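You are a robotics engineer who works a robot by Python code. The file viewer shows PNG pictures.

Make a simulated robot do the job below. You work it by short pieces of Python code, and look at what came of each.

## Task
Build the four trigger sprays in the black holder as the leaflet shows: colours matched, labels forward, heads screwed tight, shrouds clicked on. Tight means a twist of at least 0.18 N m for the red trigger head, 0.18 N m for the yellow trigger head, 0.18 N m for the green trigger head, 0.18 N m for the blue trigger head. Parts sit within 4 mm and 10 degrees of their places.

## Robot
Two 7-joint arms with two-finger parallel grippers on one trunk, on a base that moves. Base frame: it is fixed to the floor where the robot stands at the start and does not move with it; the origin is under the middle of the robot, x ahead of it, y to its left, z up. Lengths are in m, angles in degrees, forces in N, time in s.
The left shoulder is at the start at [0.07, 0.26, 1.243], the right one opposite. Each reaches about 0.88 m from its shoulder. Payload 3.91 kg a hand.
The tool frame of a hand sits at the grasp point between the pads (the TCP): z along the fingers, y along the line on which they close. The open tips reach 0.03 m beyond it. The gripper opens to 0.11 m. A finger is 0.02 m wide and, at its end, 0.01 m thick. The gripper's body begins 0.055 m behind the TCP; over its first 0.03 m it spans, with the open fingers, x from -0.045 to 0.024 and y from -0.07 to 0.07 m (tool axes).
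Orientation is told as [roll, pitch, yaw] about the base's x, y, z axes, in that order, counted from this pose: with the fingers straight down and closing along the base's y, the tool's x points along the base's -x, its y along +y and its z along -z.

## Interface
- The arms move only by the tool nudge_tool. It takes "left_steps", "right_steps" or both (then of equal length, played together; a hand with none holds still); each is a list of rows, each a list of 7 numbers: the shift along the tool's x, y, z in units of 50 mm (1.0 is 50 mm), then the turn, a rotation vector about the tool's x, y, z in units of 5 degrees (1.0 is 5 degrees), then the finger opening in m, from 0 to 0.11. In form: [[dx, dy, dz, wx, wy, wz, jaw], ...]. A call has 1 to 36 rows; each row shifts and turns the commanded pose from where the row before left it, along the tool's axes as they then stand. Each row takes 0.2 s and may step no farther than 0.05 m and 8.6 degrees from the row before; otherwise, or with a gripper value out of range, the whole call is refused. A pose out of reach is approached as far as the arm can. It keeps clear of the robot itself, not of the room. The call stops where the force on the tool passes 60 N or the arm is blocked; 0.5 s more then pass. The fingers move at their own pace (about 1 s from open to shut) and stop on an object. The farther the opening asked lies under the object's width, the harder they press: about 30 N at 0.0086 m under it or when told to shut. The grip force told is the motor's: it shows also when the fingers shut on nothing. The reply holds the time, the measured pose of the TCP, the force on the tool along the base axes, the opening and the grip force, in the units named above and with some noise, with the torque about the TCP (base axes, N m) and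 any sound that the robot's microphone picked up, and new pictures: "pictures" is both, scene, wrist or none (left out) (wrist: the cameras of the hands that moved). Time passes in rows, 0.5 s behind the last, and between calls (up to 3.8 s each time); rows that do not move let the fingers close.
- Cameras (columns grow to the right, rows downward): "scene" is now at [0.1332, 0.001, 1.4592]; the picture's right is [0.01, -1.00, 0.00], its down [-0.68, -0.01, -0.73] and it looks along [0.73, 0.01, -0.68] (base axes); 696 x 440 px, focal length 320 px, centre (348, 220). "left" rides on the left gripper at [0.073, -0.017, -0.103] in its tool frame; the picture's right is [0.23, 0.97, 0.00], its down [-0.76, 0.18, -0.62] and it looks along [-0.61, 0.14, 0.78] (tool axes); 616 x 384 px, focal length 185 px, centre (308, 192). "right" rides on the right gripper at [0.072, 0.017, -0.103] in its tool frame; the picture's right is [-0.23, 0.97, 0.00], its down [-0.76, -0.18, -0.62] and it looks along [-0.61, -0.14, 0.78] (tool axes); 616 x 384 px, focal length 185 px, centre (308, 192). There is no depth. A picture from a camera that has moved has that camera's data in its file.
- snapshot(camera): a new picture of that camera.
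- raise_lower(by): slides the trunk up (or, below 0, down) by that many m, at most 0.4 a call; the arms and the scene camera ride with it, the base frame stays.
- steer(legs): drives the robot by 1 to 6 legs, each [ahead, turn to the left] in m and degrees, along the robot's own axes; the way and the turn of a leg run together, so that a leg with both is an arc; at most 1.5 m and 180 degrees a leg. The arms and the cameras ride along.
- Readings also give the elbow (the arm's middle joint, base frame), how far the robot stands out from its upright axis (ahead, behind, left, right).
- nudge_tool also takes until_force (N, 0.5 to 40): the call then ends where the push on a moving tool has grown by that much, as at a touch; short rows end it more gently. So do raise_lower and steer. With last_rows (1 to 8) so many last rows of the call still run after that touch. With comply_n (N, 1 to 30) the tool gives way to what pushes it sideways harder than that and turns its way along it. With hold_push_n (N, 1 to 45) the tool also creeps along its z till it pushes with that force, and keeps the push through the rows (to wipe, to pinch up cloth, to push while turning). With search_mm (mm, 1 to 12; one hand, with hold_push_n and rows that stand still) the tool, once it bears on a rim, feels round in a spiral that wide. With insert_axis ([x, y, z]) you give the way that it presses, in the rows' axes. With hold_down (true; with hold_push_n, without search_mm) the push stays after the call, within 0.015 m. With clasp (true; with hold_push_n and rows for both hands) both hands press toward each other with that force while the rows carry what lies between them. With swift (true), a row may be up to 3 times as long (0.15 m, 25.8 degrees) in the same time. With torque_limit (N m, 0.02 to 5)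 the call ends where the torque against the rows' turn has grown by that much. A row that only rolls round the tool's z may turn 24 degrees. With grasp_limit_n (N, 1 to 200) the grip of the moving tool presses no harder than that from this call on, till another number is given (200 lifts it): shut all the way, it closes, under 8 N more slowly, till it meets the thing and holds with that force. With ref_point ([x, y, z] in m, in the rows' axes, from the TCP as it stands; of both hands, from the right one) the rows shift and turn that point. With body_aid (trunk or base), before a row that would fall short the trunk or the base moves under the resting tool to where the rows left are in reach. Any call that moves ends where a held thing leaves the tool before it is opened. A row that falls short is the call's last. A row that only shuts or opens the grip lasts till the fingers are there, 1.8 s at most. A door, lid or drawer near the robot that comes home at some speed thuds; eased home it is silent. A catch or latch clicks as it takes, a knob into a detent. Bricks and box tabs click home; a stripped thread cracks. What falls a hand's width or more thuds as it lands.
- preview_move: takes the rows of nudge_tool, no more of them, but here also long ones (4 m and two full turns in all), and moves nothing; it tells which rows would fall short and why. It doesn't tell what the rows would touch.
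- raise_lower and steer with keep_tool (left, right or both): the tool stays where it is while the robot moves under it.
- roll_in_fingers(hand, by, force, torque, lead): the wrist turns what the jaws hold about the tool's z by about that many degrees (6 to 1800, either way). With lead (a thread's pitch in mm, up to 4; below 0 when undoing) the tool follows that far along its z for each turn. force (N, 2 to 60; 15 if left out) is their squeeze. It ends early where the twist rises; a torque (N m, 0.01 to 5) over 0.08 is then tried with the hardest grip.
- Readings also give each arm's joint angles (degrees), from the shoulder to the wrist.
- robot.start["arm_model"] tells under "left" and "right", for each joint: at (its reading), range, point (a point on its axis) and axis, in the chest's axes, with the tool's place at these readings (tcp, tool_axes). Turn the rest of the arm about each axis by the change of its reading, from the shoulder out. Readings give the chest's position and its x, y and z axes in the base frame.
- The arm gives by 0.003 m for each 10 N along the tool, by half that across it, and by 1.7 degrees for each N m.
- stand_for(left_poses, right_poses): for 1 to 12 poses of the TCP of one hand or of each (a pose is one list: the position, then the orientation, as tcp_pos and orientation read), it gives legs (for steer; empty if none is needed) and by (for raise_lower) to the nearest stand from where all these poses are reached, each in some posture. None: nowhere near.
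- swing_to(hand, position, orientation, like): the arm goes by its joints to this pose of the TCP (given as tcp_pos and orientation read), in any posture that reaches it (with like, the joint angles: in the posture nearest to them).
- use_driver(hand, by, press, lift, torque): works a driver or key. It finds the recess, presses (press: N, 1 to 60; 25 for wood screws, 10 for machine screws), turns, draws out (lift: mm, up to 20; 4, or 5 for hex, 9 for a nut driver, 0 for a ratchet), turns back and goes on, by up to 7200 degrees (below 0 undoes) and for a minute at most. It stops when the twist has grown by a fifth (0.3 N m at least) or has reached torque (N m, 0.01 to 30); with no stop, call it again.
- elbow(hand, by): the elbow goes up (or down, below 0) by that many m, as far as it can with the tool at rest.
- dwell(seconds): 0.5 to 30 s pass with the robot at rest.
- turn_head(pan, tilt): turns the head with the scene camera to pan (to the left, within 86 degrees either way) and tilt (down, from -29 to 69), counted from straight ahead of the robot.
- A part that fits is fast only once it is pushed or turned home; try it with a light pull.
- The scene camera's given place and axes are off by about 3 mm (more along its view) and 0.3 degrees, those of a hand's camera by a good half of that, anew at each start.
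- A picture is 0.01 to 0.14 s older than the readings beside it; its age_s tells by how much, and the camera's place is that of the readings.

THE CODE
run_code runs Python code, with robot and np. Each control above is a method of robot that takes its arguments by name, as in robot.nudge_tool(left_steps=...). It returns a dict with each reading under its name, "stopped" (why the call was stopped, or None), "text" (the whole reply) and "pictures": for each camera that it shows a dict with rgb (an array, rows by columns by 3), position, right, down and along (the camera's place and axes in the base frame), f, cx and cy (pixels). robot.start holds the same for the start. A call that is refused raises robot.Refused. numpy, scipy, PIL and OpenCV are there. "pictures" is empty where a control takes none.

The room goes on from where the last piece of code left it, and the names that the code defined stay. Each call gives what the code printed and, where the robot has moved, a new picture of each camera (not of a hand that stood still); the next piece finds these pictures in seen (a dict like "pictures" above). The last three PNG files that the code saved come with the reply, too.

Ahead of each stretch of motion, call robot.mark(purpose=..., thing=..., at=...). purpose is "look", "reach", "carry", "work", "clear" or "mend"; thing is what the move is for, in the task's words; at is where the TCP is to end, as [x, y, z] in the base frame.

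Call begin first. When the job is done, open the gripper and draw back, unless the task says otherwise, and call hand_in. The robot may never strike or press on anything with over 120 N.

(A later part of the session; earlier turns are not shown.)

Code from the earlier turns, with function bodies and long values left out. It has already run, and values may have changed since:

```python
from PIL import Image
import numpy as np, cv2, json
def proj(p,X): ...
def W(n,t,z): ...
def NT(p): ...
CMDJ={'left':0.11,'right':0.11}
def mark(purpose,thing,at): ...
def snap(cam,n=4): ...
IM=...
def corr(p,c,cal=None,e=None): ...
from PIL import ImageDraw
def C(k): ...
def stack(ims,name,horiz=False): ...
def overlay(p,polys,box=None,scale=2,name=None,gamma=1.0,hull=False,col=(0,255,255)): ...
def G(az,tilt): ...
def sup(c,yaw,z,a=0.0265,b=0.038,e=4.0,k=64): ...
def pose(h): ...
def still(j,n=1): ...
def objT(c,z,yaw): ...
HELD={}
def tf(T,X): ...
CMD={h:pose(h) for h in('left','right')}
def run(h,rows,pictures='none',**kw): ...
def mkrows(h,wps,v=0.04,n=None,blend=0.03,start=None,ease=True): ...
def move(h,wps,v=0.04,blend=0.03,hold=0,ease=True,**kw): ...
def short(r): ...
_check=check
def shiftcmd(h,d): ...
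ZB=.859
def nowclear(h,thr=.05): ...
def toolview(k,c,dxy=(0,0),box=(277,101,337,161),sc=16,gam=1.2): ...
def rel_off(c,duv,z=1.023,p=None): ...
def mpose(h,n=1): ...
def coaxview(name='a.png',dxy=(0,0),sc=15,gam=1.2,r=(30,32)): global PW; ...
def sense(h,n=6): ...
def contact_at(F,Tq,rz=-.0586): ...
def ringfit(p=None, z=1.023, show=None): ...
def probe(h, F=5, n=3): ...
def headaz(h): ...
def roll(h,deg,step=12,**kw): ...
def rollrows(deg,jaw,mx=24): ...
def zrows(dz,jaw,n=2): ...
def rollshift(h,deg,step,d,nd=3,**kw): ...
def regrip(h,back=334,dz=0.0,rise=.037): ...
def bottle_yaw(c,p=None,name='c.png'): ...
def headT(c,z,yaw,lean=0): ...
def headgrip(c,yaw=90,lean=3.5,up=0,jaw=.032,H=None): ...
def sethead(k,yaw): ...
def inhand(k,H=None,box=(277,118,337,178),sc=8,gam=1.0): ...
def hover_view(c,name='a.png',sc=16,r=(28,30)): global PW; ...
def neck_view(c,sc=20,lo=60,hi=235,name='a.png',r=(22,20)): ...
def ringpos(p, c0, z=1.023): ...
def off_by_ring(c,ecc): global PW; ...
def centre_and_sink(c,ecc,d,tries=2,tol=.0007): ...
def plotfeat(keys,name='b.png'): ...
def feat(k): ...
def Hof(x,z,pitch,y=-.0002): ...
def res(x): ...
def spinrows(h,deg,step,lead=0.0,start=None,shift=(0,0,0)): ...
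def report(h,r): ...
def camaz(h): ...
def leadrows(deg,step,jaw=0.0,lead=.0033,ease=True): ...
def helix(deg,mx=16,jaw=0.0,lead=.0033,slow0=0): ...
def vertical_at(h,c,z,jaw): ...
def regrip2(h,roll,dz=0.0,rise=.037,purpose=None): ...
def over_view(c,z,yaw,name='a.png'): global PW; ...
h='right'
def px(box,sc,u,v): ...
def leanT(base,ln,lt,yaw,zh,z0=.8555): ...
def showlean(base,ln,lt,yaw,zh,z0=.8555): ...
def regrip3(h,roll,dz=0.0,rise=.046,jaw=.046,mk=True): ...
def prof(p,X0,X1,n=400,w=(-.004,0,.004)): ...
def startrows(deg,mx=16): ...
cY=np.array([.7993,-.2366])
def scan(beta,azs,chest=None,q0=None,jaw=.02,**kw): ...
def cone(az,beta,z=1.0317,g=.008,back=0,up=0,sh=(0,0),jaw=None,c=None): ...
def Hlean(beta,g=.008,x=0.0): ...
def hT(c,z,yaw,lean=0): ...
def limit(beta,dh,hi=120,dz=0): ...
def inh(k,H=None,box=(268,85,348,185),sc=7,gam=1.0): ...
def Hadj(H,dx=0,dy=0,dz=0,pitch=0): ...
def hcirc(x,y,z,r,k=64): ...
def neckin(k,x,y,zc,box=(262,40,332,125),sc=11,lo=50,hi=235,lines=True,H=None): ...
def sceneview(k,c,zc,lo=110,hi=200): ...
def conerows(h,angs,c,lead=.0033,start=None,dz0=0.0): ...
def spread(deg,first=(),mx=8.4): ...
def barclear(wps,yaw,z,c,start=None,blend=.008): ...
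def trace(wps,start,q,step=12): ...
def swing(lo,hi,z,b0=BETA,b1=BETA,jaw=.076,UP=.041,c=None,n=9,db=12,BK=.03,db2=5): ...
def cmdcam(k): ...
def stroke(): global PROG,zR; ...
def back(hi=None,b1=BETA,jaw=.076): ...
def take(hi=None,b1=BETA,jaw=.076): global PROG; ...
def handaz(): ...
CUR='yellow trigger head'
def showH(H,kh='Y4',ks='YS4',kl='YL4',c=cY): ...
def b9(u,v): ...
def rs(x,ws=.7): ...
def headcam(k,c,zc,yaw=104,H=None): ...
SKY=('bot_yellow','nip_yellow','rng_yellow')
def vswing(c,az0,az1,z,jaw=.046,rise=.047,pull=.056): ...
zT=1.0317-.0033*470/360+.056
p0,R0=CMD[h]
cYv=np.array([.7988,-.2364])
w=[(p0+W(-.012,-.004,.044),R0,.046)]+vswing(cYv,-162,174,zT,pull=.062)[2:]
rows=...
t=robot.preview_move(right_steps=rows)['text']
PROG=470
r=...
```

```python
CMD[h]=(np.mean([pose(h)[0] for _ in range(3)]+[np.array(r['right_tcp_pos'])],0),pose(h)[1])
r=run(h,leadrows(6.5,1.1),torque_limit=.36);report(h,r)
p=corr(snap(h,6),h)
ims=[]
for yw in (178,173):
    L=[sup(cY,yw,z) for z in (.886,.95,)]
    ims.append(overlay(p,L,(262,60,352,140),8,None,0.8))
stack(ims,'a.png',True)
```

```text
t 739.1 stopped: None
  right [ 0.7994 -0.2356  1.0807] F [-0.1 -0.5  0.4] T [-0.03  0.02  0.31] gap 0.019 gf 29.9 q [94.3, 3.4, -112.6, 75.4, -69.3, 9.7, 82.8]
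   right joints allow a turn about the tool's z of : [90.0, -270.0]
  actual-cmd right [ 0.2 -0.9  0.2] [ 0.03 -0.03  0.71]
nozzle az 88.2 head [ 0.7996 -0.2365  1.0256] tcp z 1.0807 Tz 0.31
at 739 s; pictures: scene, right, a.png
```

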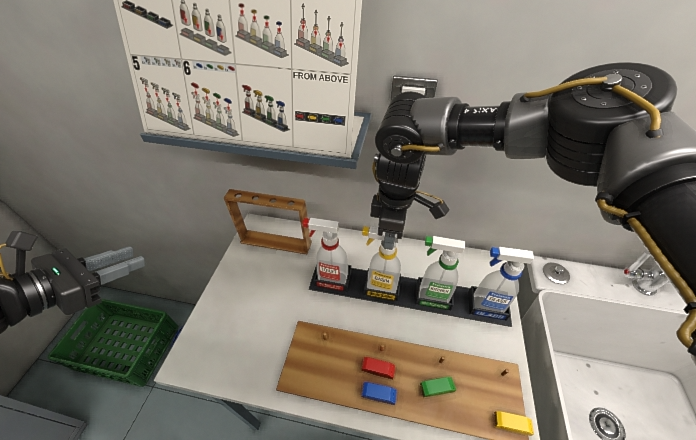

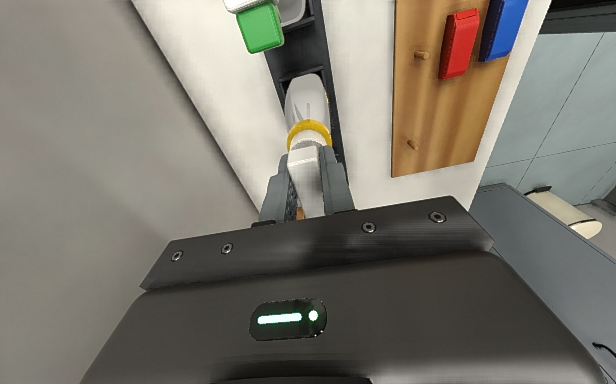

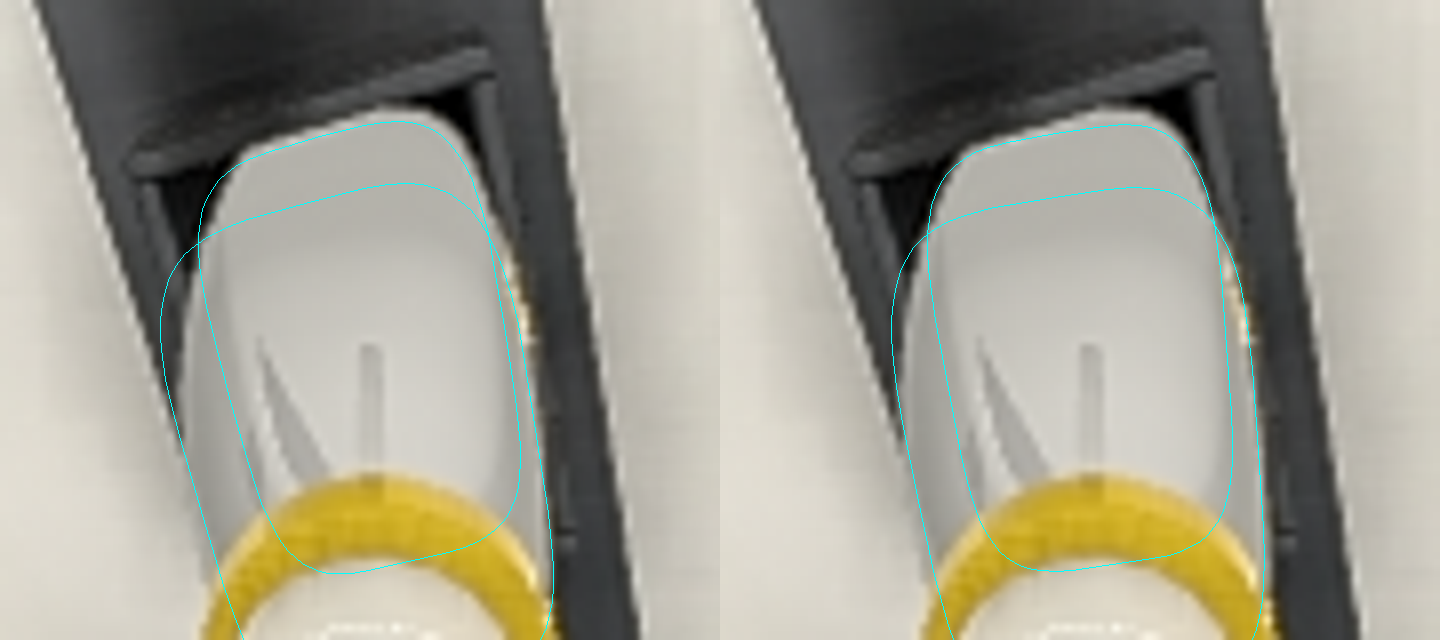

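```python
SH={'red':(.589,-.252),'blue':(.539,-.261),'yellow':(.537,-.529),'green':(.575,-.3815)}
def views(col,keys,n=6,sz=330):
    ims=[]
    for k in keys:
        if IM[k][1] not in('right','left','scene'): continue
        p=C(k);X=W(*SH[col],.872);d=(X-p['position'])@p['along']
        if d<.05: continue
        uv=proj(p,X);rad=p['f']*.05/d
        if not(0<uv[0]<p['rgb'].shape[1] and 0<uv[1]<p['rgb'].shape[0]) or (IM[k][1]!='scene' and uv[1]>200): continue
        ims.append((np.linalg.norm(X-p['position']),k,uv,rad))
    ims.sort(key=lambda a:a[0]);out=[]
    for dist,k,uv,rad in ims[:n]:
        p=C(k);im=overlay(p,[],(uv[0]-rad,uv[1]-rad,uv[0]+rad,uv[1]+rad),sz/(2*rad),None,.85).resize((sz,sz))
        c=NT(p['position'])-[*SH[col],.872];ImageDraw.Draw(im).text((3,3),f'{k} az{np.degrees(np.arctan2(c[1],c[0])):.0f} el{np.degrees(np.arcsin(c[2]/dist)):.0f} d{dist:.2f}',fill='cyan');out.append(im)
    return out
keys=list(IM.keys());print(len(keys))
def grid(ims,nc,name):
    sz=ims[0].width;g=Image.new('RGB',(sz*nc,sz*int(np.ceil(len(ims)/nc))))
    for i,im in enumerate(ims): g.paste(im,(sz*(i%nc),sz*(i//nc)))
    g.save(name)
grid(views('yellow',keys,4,380)+views('green',keys,8,380),4,'a.png')
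grid(views('red',keys,8,380)+views('blue',keys,4,380),4,'b.png')
```

```text
118
at 739 s; pictures: a.png, b.png
```

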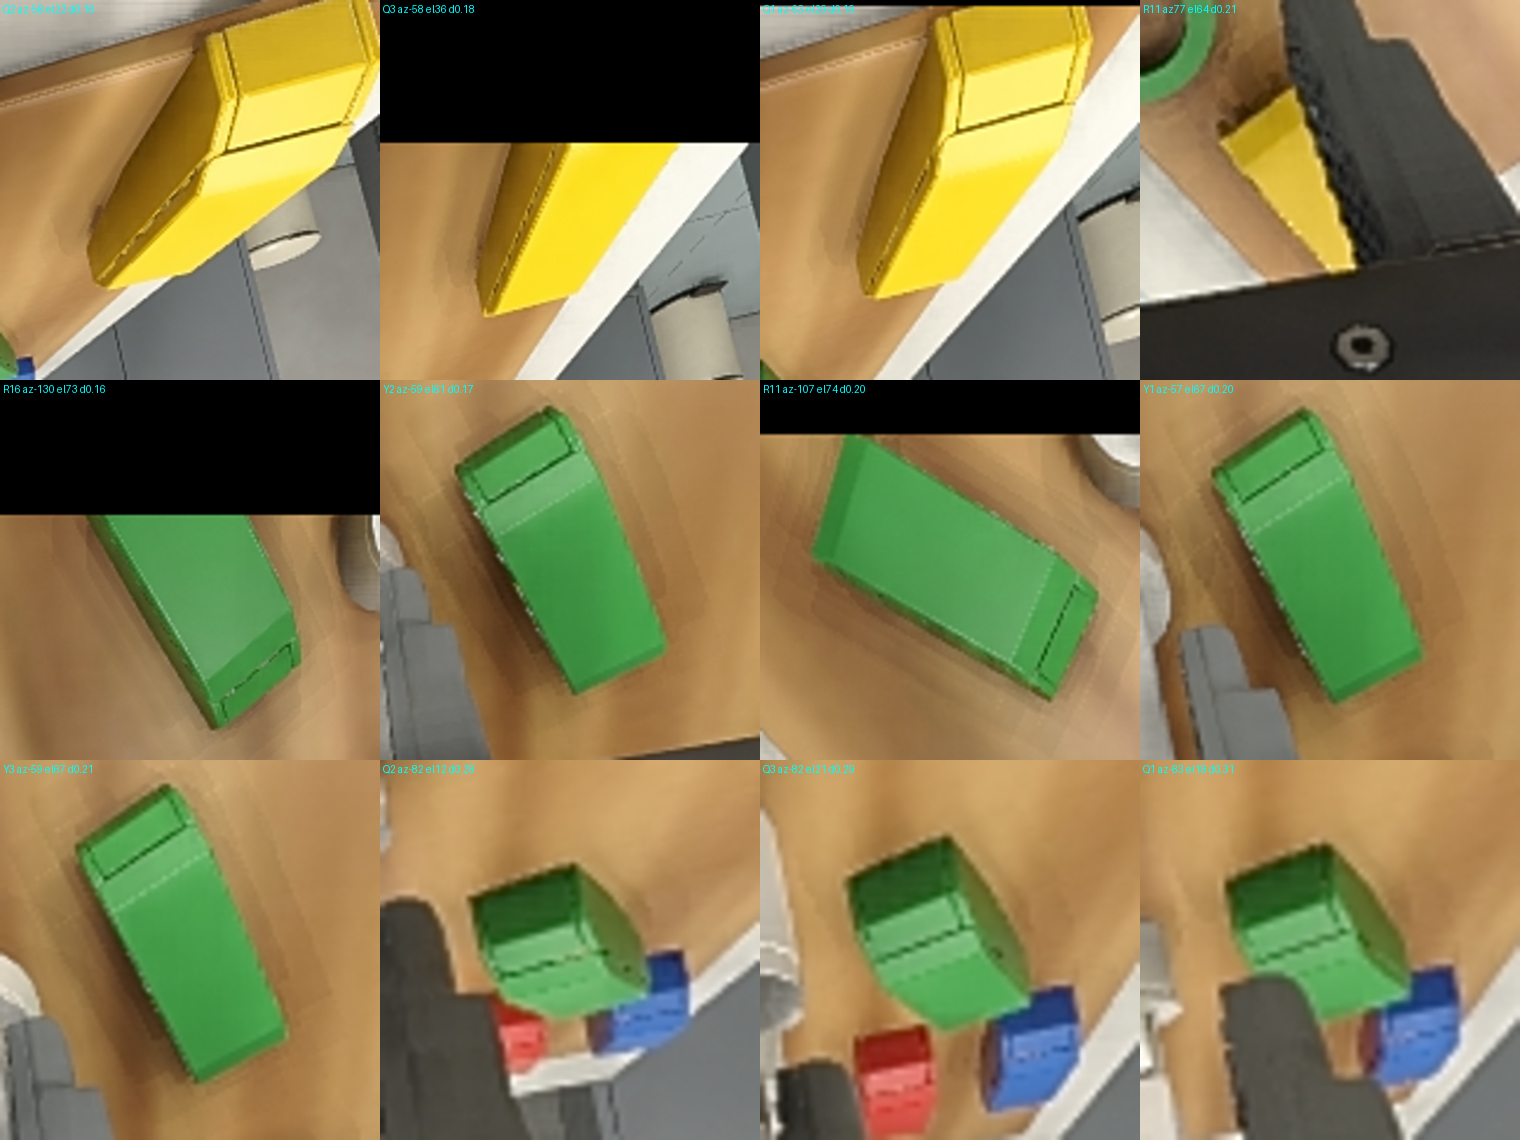

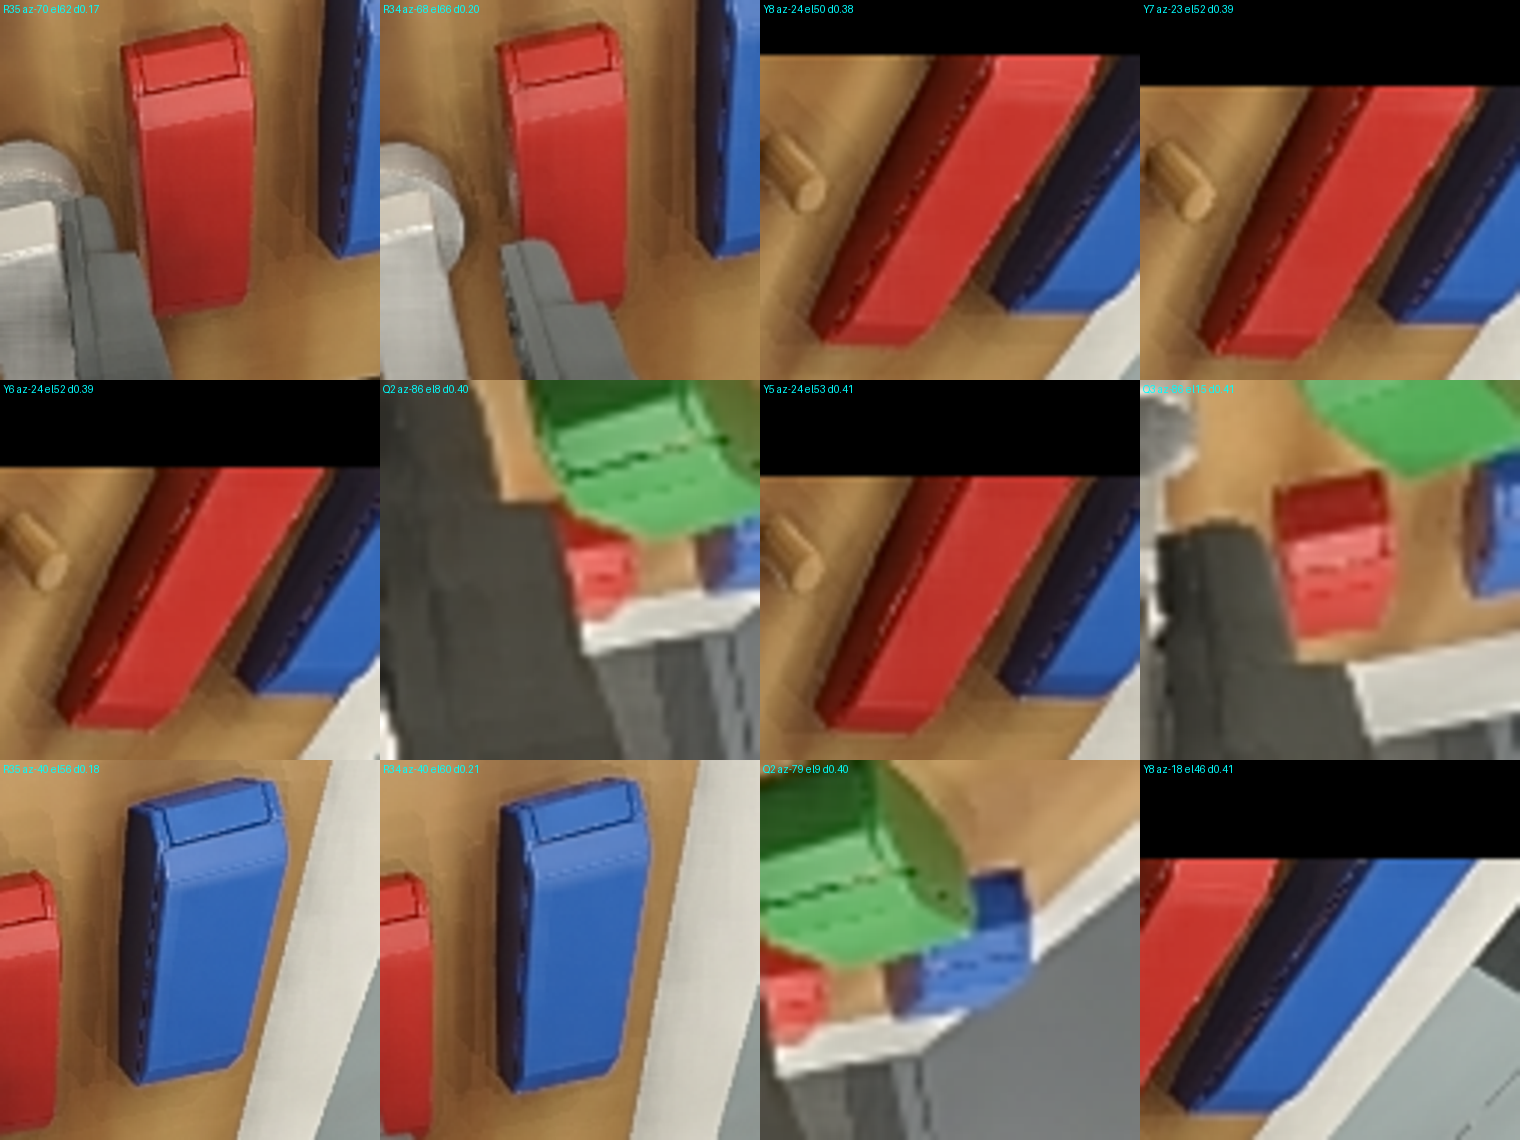

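```python
pl=corr(snap('left',12),'left');IM['SL0']=(snap('left',12),'left')
overlay(pl,[],(430,170,545,228),13,'a.png',.8)
ps=corr(snap('scene',12),'scene');IM['SS0']=(snap('scene',12),'scene')
overlay(ps,[],(175,55,355,145),8,'b.png',1.0)
print([(k,IM[k][1]) for k in IM])
overlay(IM['Q2'][0],[],(375,0,500,150),8,'c.png',1.3)
```

```text
[('S', 'scene'), ('P1', 'scene'), ('P2', 'scene'), ('R0', 'right'), ('L0', 'left'), ('P3', 'scene'), ('P4', 'scene'), ('P5', 'scene'), ('R5', 'right'), ('L3', 'left'), ('L4', 'left'), ('R6', 'right'), ('R8', 'right'), ('P8', 'scene'), ('R9', 'right'), ('L9', 'left'), ('R10', 'right'), ('P9', 'scene'), ('L11', 'left'), ('R11', 'right'), ('P11', 'scene'), ('L12', 'left'), ('L13', 'left'), ('P13', 'scene'), ('L14', 'left'), ('P14', 'scene'), ('L15', 'left'), ('L16', 'left'), ('R16', 'right'), ('P16', 'scene'), ('R17', 'right'), ('R18', 'right'), ('P18', 'scene'), ('L19', 'left'), ('R19', 'right'), ('R30', 'right'), ('R31', 'right'), ('R32', 'right'), ('L30', 'left'), ('L31', 'left'), ('L32', 'left'), ('L33', 'left'), ('L34', 'left'), ('R33', 'right'), ('S33', 'scene'), ('L35', 'left'), ('R34', 'right'), ('S34', 'scene'), ('R35', 'right'), ('R36', 'right'), ('R37', 'right'), ('S37', 'scene'), ('R38', 'right'), ('R39', 'right'), ('R40', 'right'), ('S40', 'scene'), ('R41', 'right'), ('R42', 'right'), ('R43', 'right'), ('S43', 'scene'), ('R44', 'right'), ('S44', 'scene'), ('R45', 'right'), ('R46', 'right'), ('R47', 'right'), ('S47', 'scene'), ('L47', 'left'), ('R48', 'right'), ('R49', 'right'), ('R50', 'right'), ('L50', 'left'), ('R51', 'right'), ('L51', 'left'), ('S51', 'scene'), ('Rg2', None), ('Sx', 'scene'), ('Lx', 'left'), ('Rx', 'right'), ('Rx2', 'right'), ('Q1', 'right'), ('QS1', 'scene'), ('Q2', 'right'), ('Q3', 'right'), ('Q4', 'right'),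 ('QS4', 'scene'), ('QL4', 'left'), ('Q5', 'right'), ('QS5', 'scene'), ('QL5', 'left'), ('Q6', 'right'), ('QS6', 'scene'), ('Q7', 'right'), ('Q8', 'right'), ('QS8', 'scene'), ('Q9', 'right'), ('QS9', 'scene'), ('Q10', 'right'), ('QS10', 'scene'), ('QS11', 'scene'), ('Y1', 'right'), ('YS1', 'scene'), ('Y2', 'right'), ('Y3', 'right'), ('Y4', 'right'), ('YS4', 'scene'), ('YL4', 'left'), ('Y5', 'right'), ('YS5', 'scene'), ('YL5', 'left'), ('Y6', 'right'), ('YS6', 'scene'), ('YL6', 'left'), ('Y7', 'right'), ('YS7', 'scene'), ('YL7', 'left'), ('Y8', 'right'), ('YS8', 'scene'), ('Y9', 'right'), ('SL0', 'left'), ('SS0', 'scene')]
at 739 s; pictures: a.png, b.png, c.png
```

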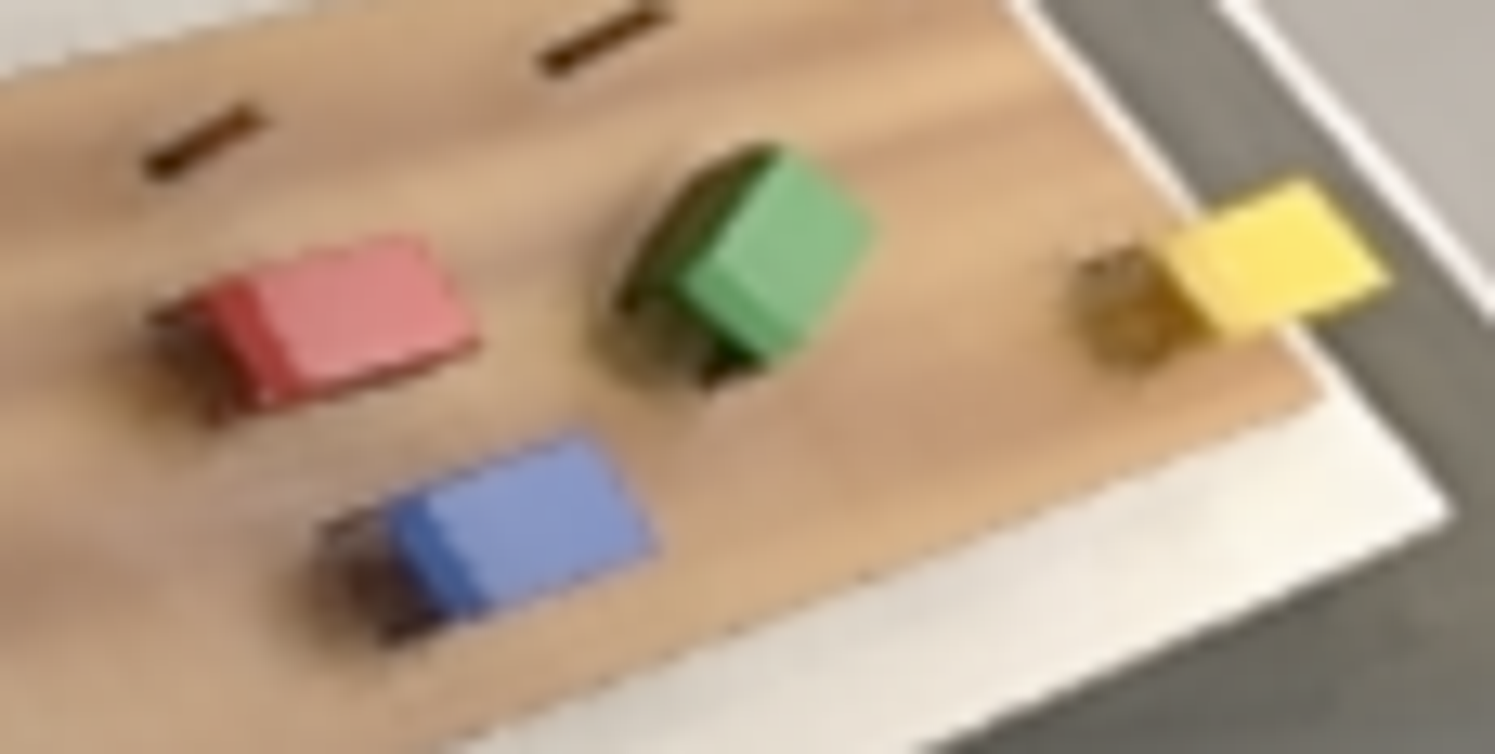

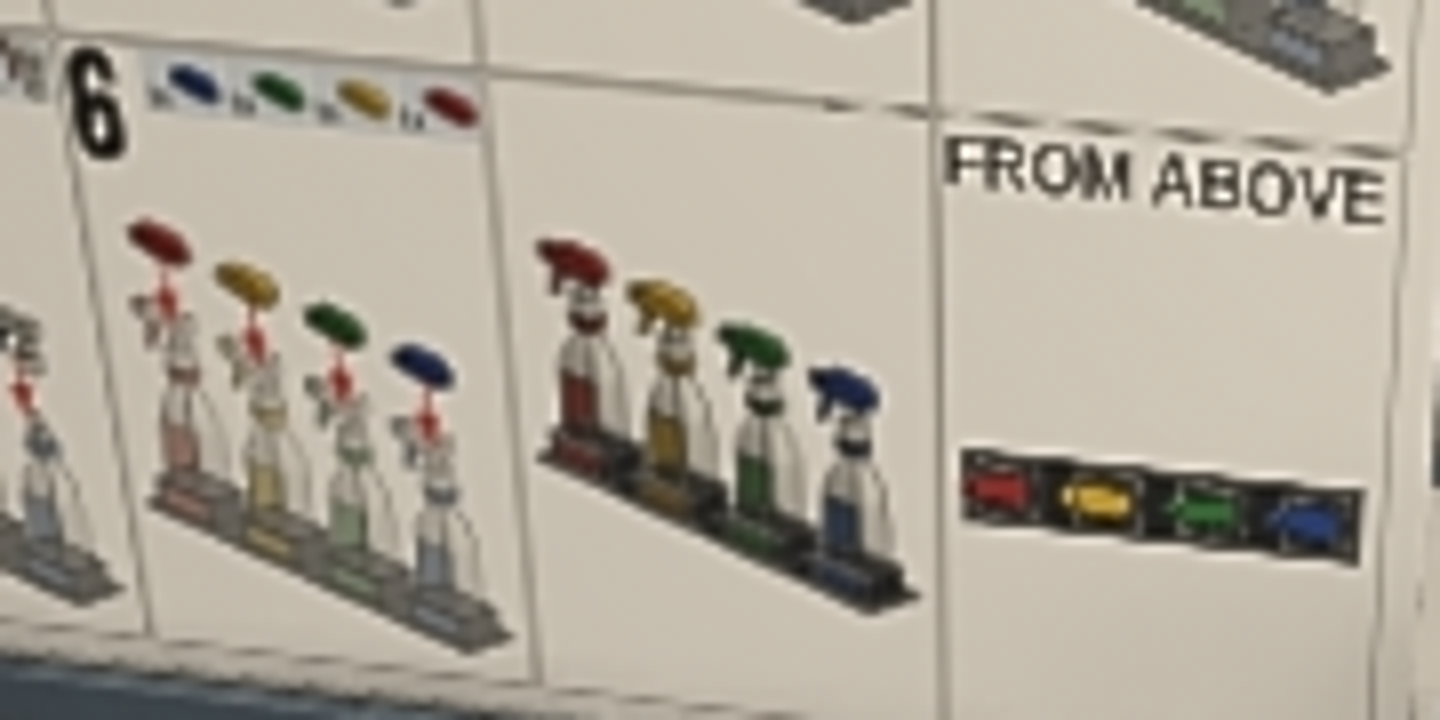

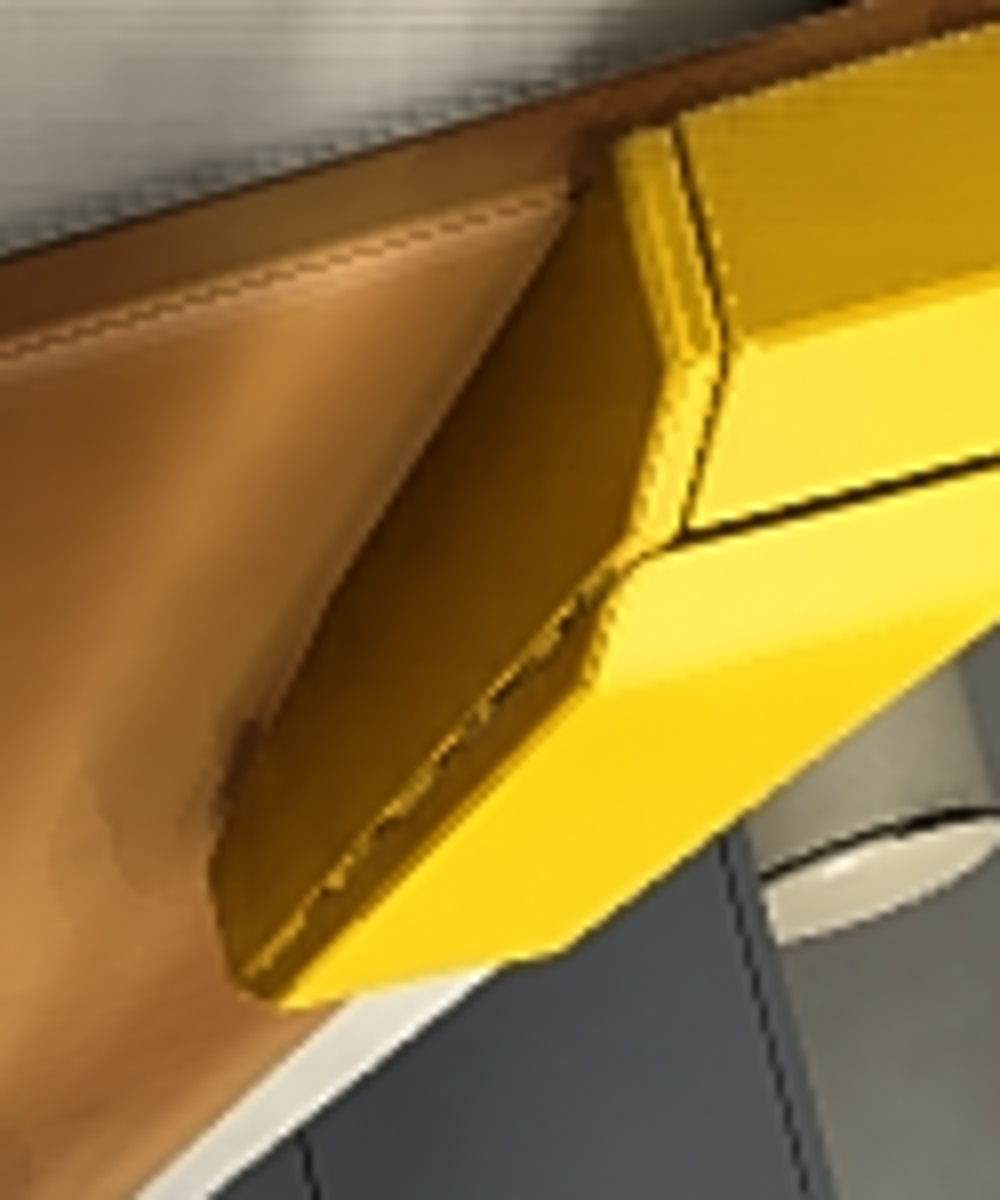

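```python
SP=dict(w=.0145,th=.003,h1=.012,x2=.008,h2=.0225,x3=.016,H=.027,x4=.064,L=.072,h3=.008,x5=.064)
def shlines(S=None):
    S=S or SP;pr_=[(0,0),(0,S['h1']),(S['x2'],S['h2']),(S['x3'],S['H']),(S['x4'],S['H']),(S['L'],S['h2']),(S['L'],S['h3']),(S['x5'],0),(0,0)]
    L=[np.array([[x,s*S['w'],z] for x,z in pr_]) for s in(1,-1)]
    L+=[np.array([[x,-S['w'],z],[x,S['w'],z]]) for x,z in pr_[:6]]
    return L
SPOSE={'red':[.589,-.288,90],'blue':[.539,-.297,90],'yellow':[.537,-.565,90],'green':[.589,-.4146,113]}
def shT(col): n,t,y=SPOSE[col];return objT((n,t),ZB,y)
BOX={}
def shv(k,col,sc=None,lines=True,pad=.052):
    p=C(k);X=tf(shT(col),np.array([[.036,0,.013]]))[0];uv=proj(p,X)
    U_=proj(p,np.vstack([tf(shT(col),x) for x in shlines()]));b=BOX.setdefault((k,col),(int(U_[:,0].min()-10),int(U_[:,1].min()-10),int(U_[:,0].max()+10),int(U_[:,1].max()+10)))
    sc=sc or int(900/(b[3]-b[1]));print(k,col,b,sc)
    return overlay(p,[tf(shT(col),x) for x in shlines()] if lines else [],b,sc,None,.9)
stack([shv('R35','red',lines=False),shv('R35','blue',lines=False)],'a.png',True)
stack([shv('Y2','green',lines=False),shv('R11','green',lines=False)],'b.png',True)
stack([shv('Q1','yellow',lines=False),shv('Q2','green',lines=False,sc=12)],'c.png',True)
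```

```text
R35 red (323, 79, 391, 196) 7
R35 blue (384, 47, 470, 177) 6
Y2 green (330, 83, 424, 198) 7
R11 green (232, -17, 348, 92) 8
Q1 yellow (372, -21, 477, 113) 6
Q2 green (326, 127, 384, 178) 12
at 739 s; pictures: a.png, b.png, c.png
```

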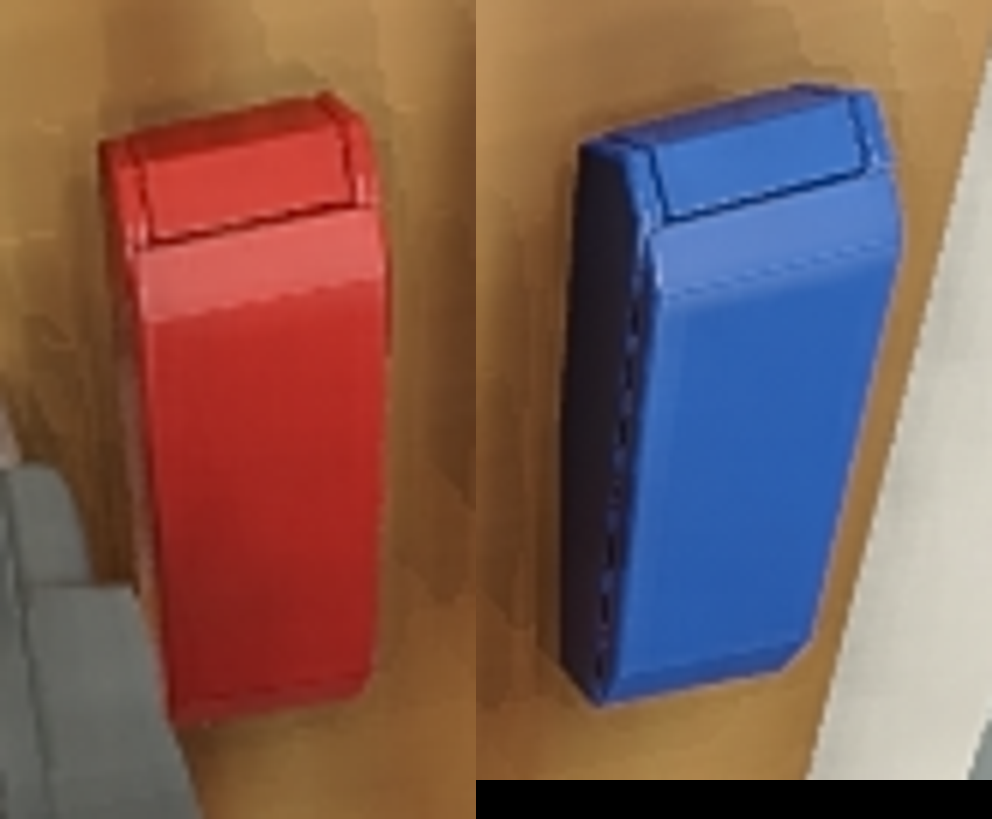

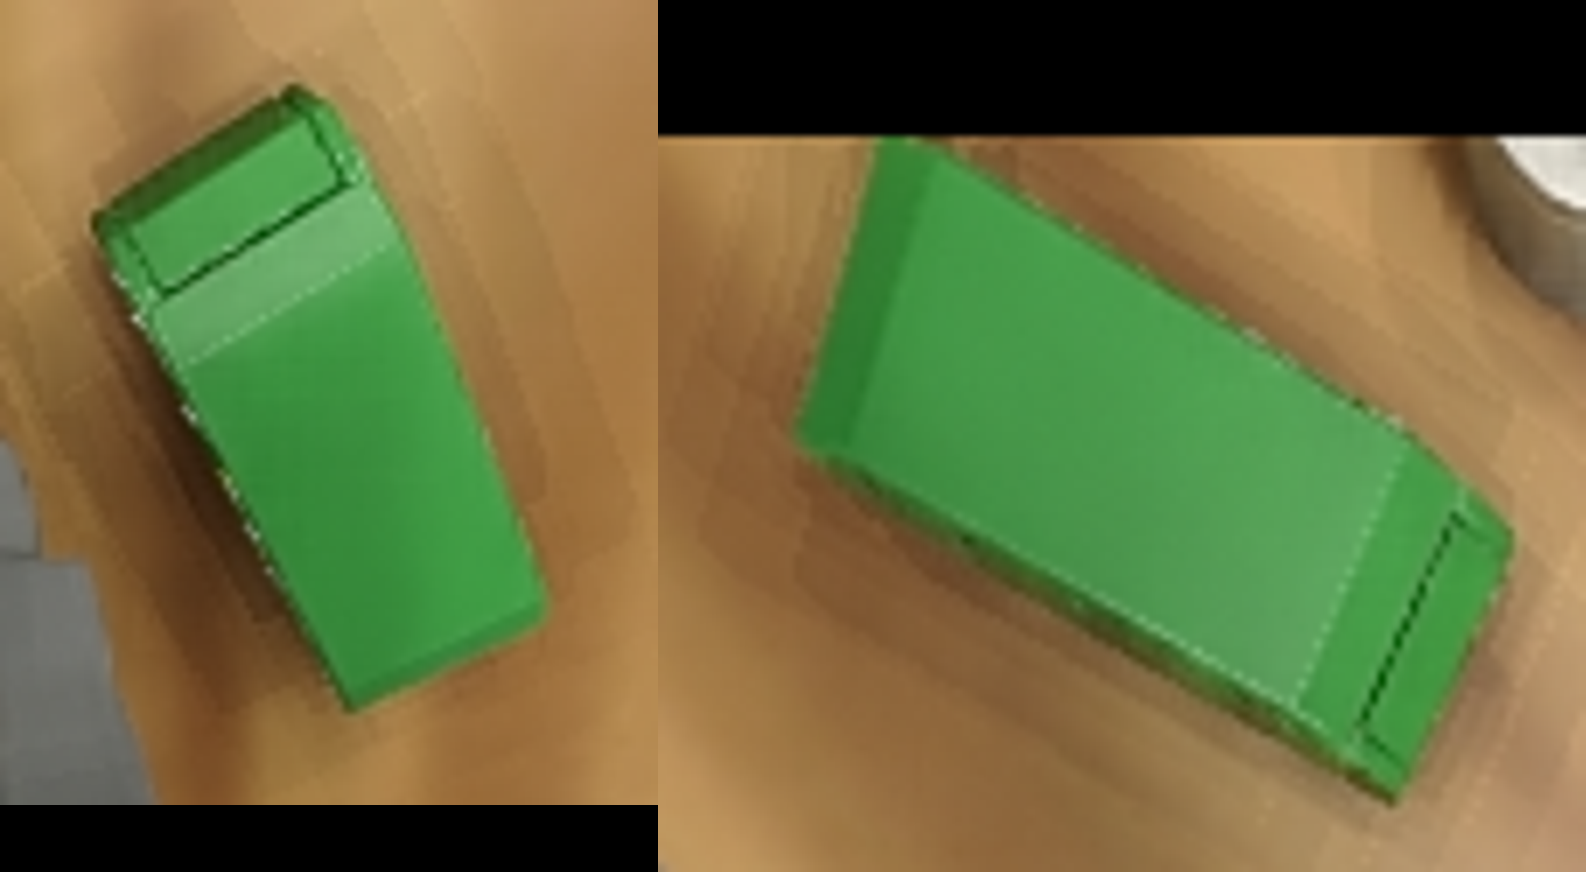

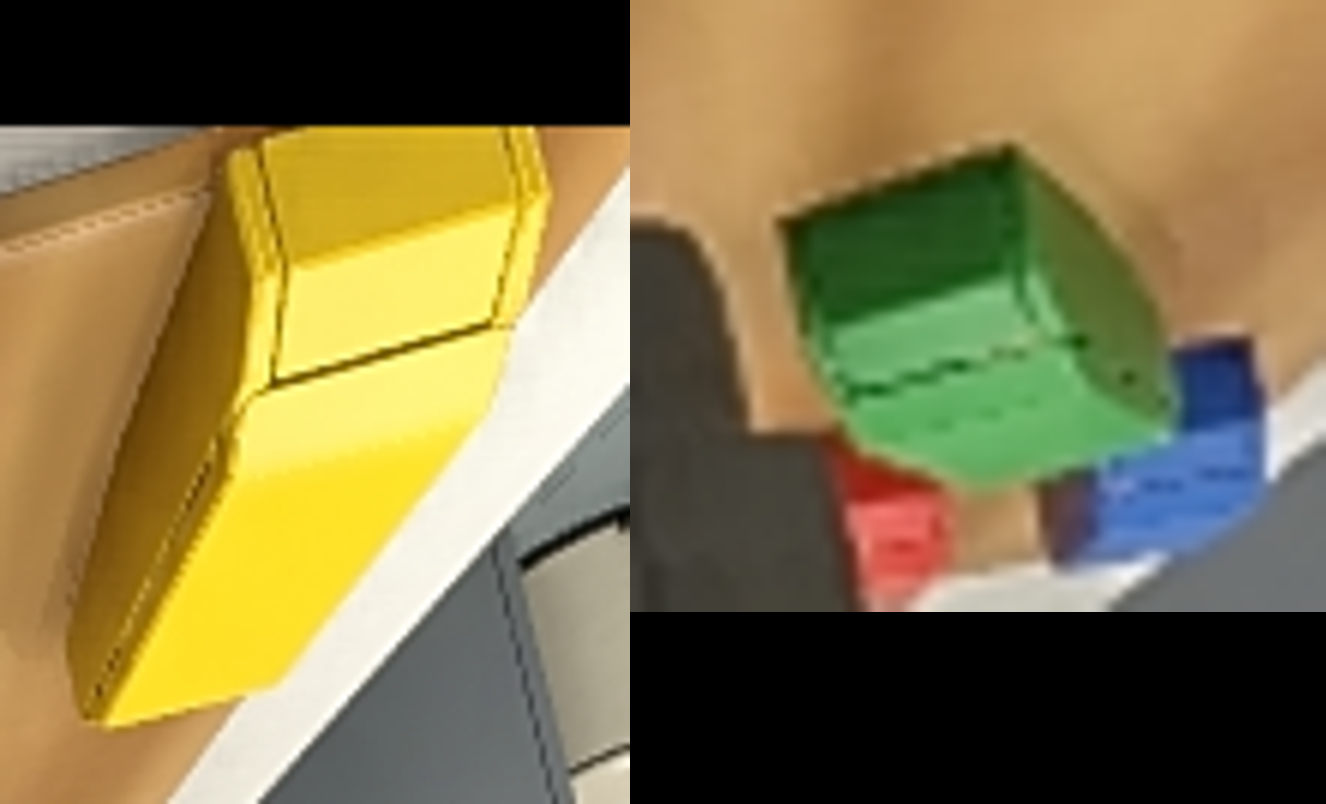

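```python
print(SP,SPOSE)
print(list(IM.keys()))
ims=[shv('R35','red',lines=False),shv('R35','red')]
stack(ims,'a.png',True)
ims=[shv('R34','blue',lines=False),shv('R34','blue')]
stack(ims,'b.png',True)
S=snap('scene',4);overlay(S,[],None,2,'c.png')
```

```text
{'w': 0.0145, 'th': 0.003, 'h1': 0.012, 'x2': 0.008, 'h2': 0.0225, 'x3': 0.016, 'H': 0.027, 'x4': 0.064, 'L': 0.072, 'h3': 0.008, 'x5': 0.064} {'red': [0.589, -0.288, 90], 'blue': [0.539, -0.297, 90], 'yellow': [0.537, -0.565, 90], 'green': [0.589, -0.4146, 113]}
['S', 'P1', 'P2', 'R0', 'L0', 'P3', 'P4', 'P5', 'R5', 'L3', 'L4', 'R6', 'R8', 'P8', 'R9', 'L9', 'R10', 'P9', 'L11', 'R11', 'P11', 'L12', 'L13', 'P13', 'L14', 'P14', 'L15', 'L16', 'R16', 'P16', 'R17', 'R18', 'P18', 'L19', 'R19', 'R30', 'R31', 'R32', 'L30', 'L31', 'L32', 'L33', 'L34', 'R33', 'S33', 'L35', 'R34', 'S34', 'R35', 'R36', 'R37', 'S37', 'R38', 'R39', 'R40', 'S40', 'R41', 'R42', 'R43', 'S43', 'R44', 'S44', 'R45', 'R46', 'R47', 'S47', 'L47', 'R48', 'R49', 'R50', 'L50', 'R51', 'L51', 'S51', 'Rg2', 'Sx', 'Lx', 'Rx', 'Rx2', 'Q1', 'QS1', 'Q2', 'Q3', 'Q4', 'QS4', 'QL4', 'Q5', 'QS5', 'QL5', 'Q6', 'QS6', 'Q7', 'Q8', 'QS8', 'Q9', 'QS9', 'Q10', 'QS10', 'QS11', 'Y1', 'YS1', 'Y2', 'Y3', 'Y4', 'YS4', 'YL4', 'Y5', 'YS5', 'YL5', 'Y6', 'YS6', 'YL6', 'Y7', 'YS7', 'YL7', 'Y8', 'YS8', 'Y9', 'SL0', 'SS0']
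R35 red (323, 79, 391, 196) 7
R35 red (323, 79, 391, 196) 7
R34 blue (376, 43, 446, 159) 7
R34 blue (376, 43, 446, 159) 7
at 739 s; pictures: a.png, b.png, c.png
```

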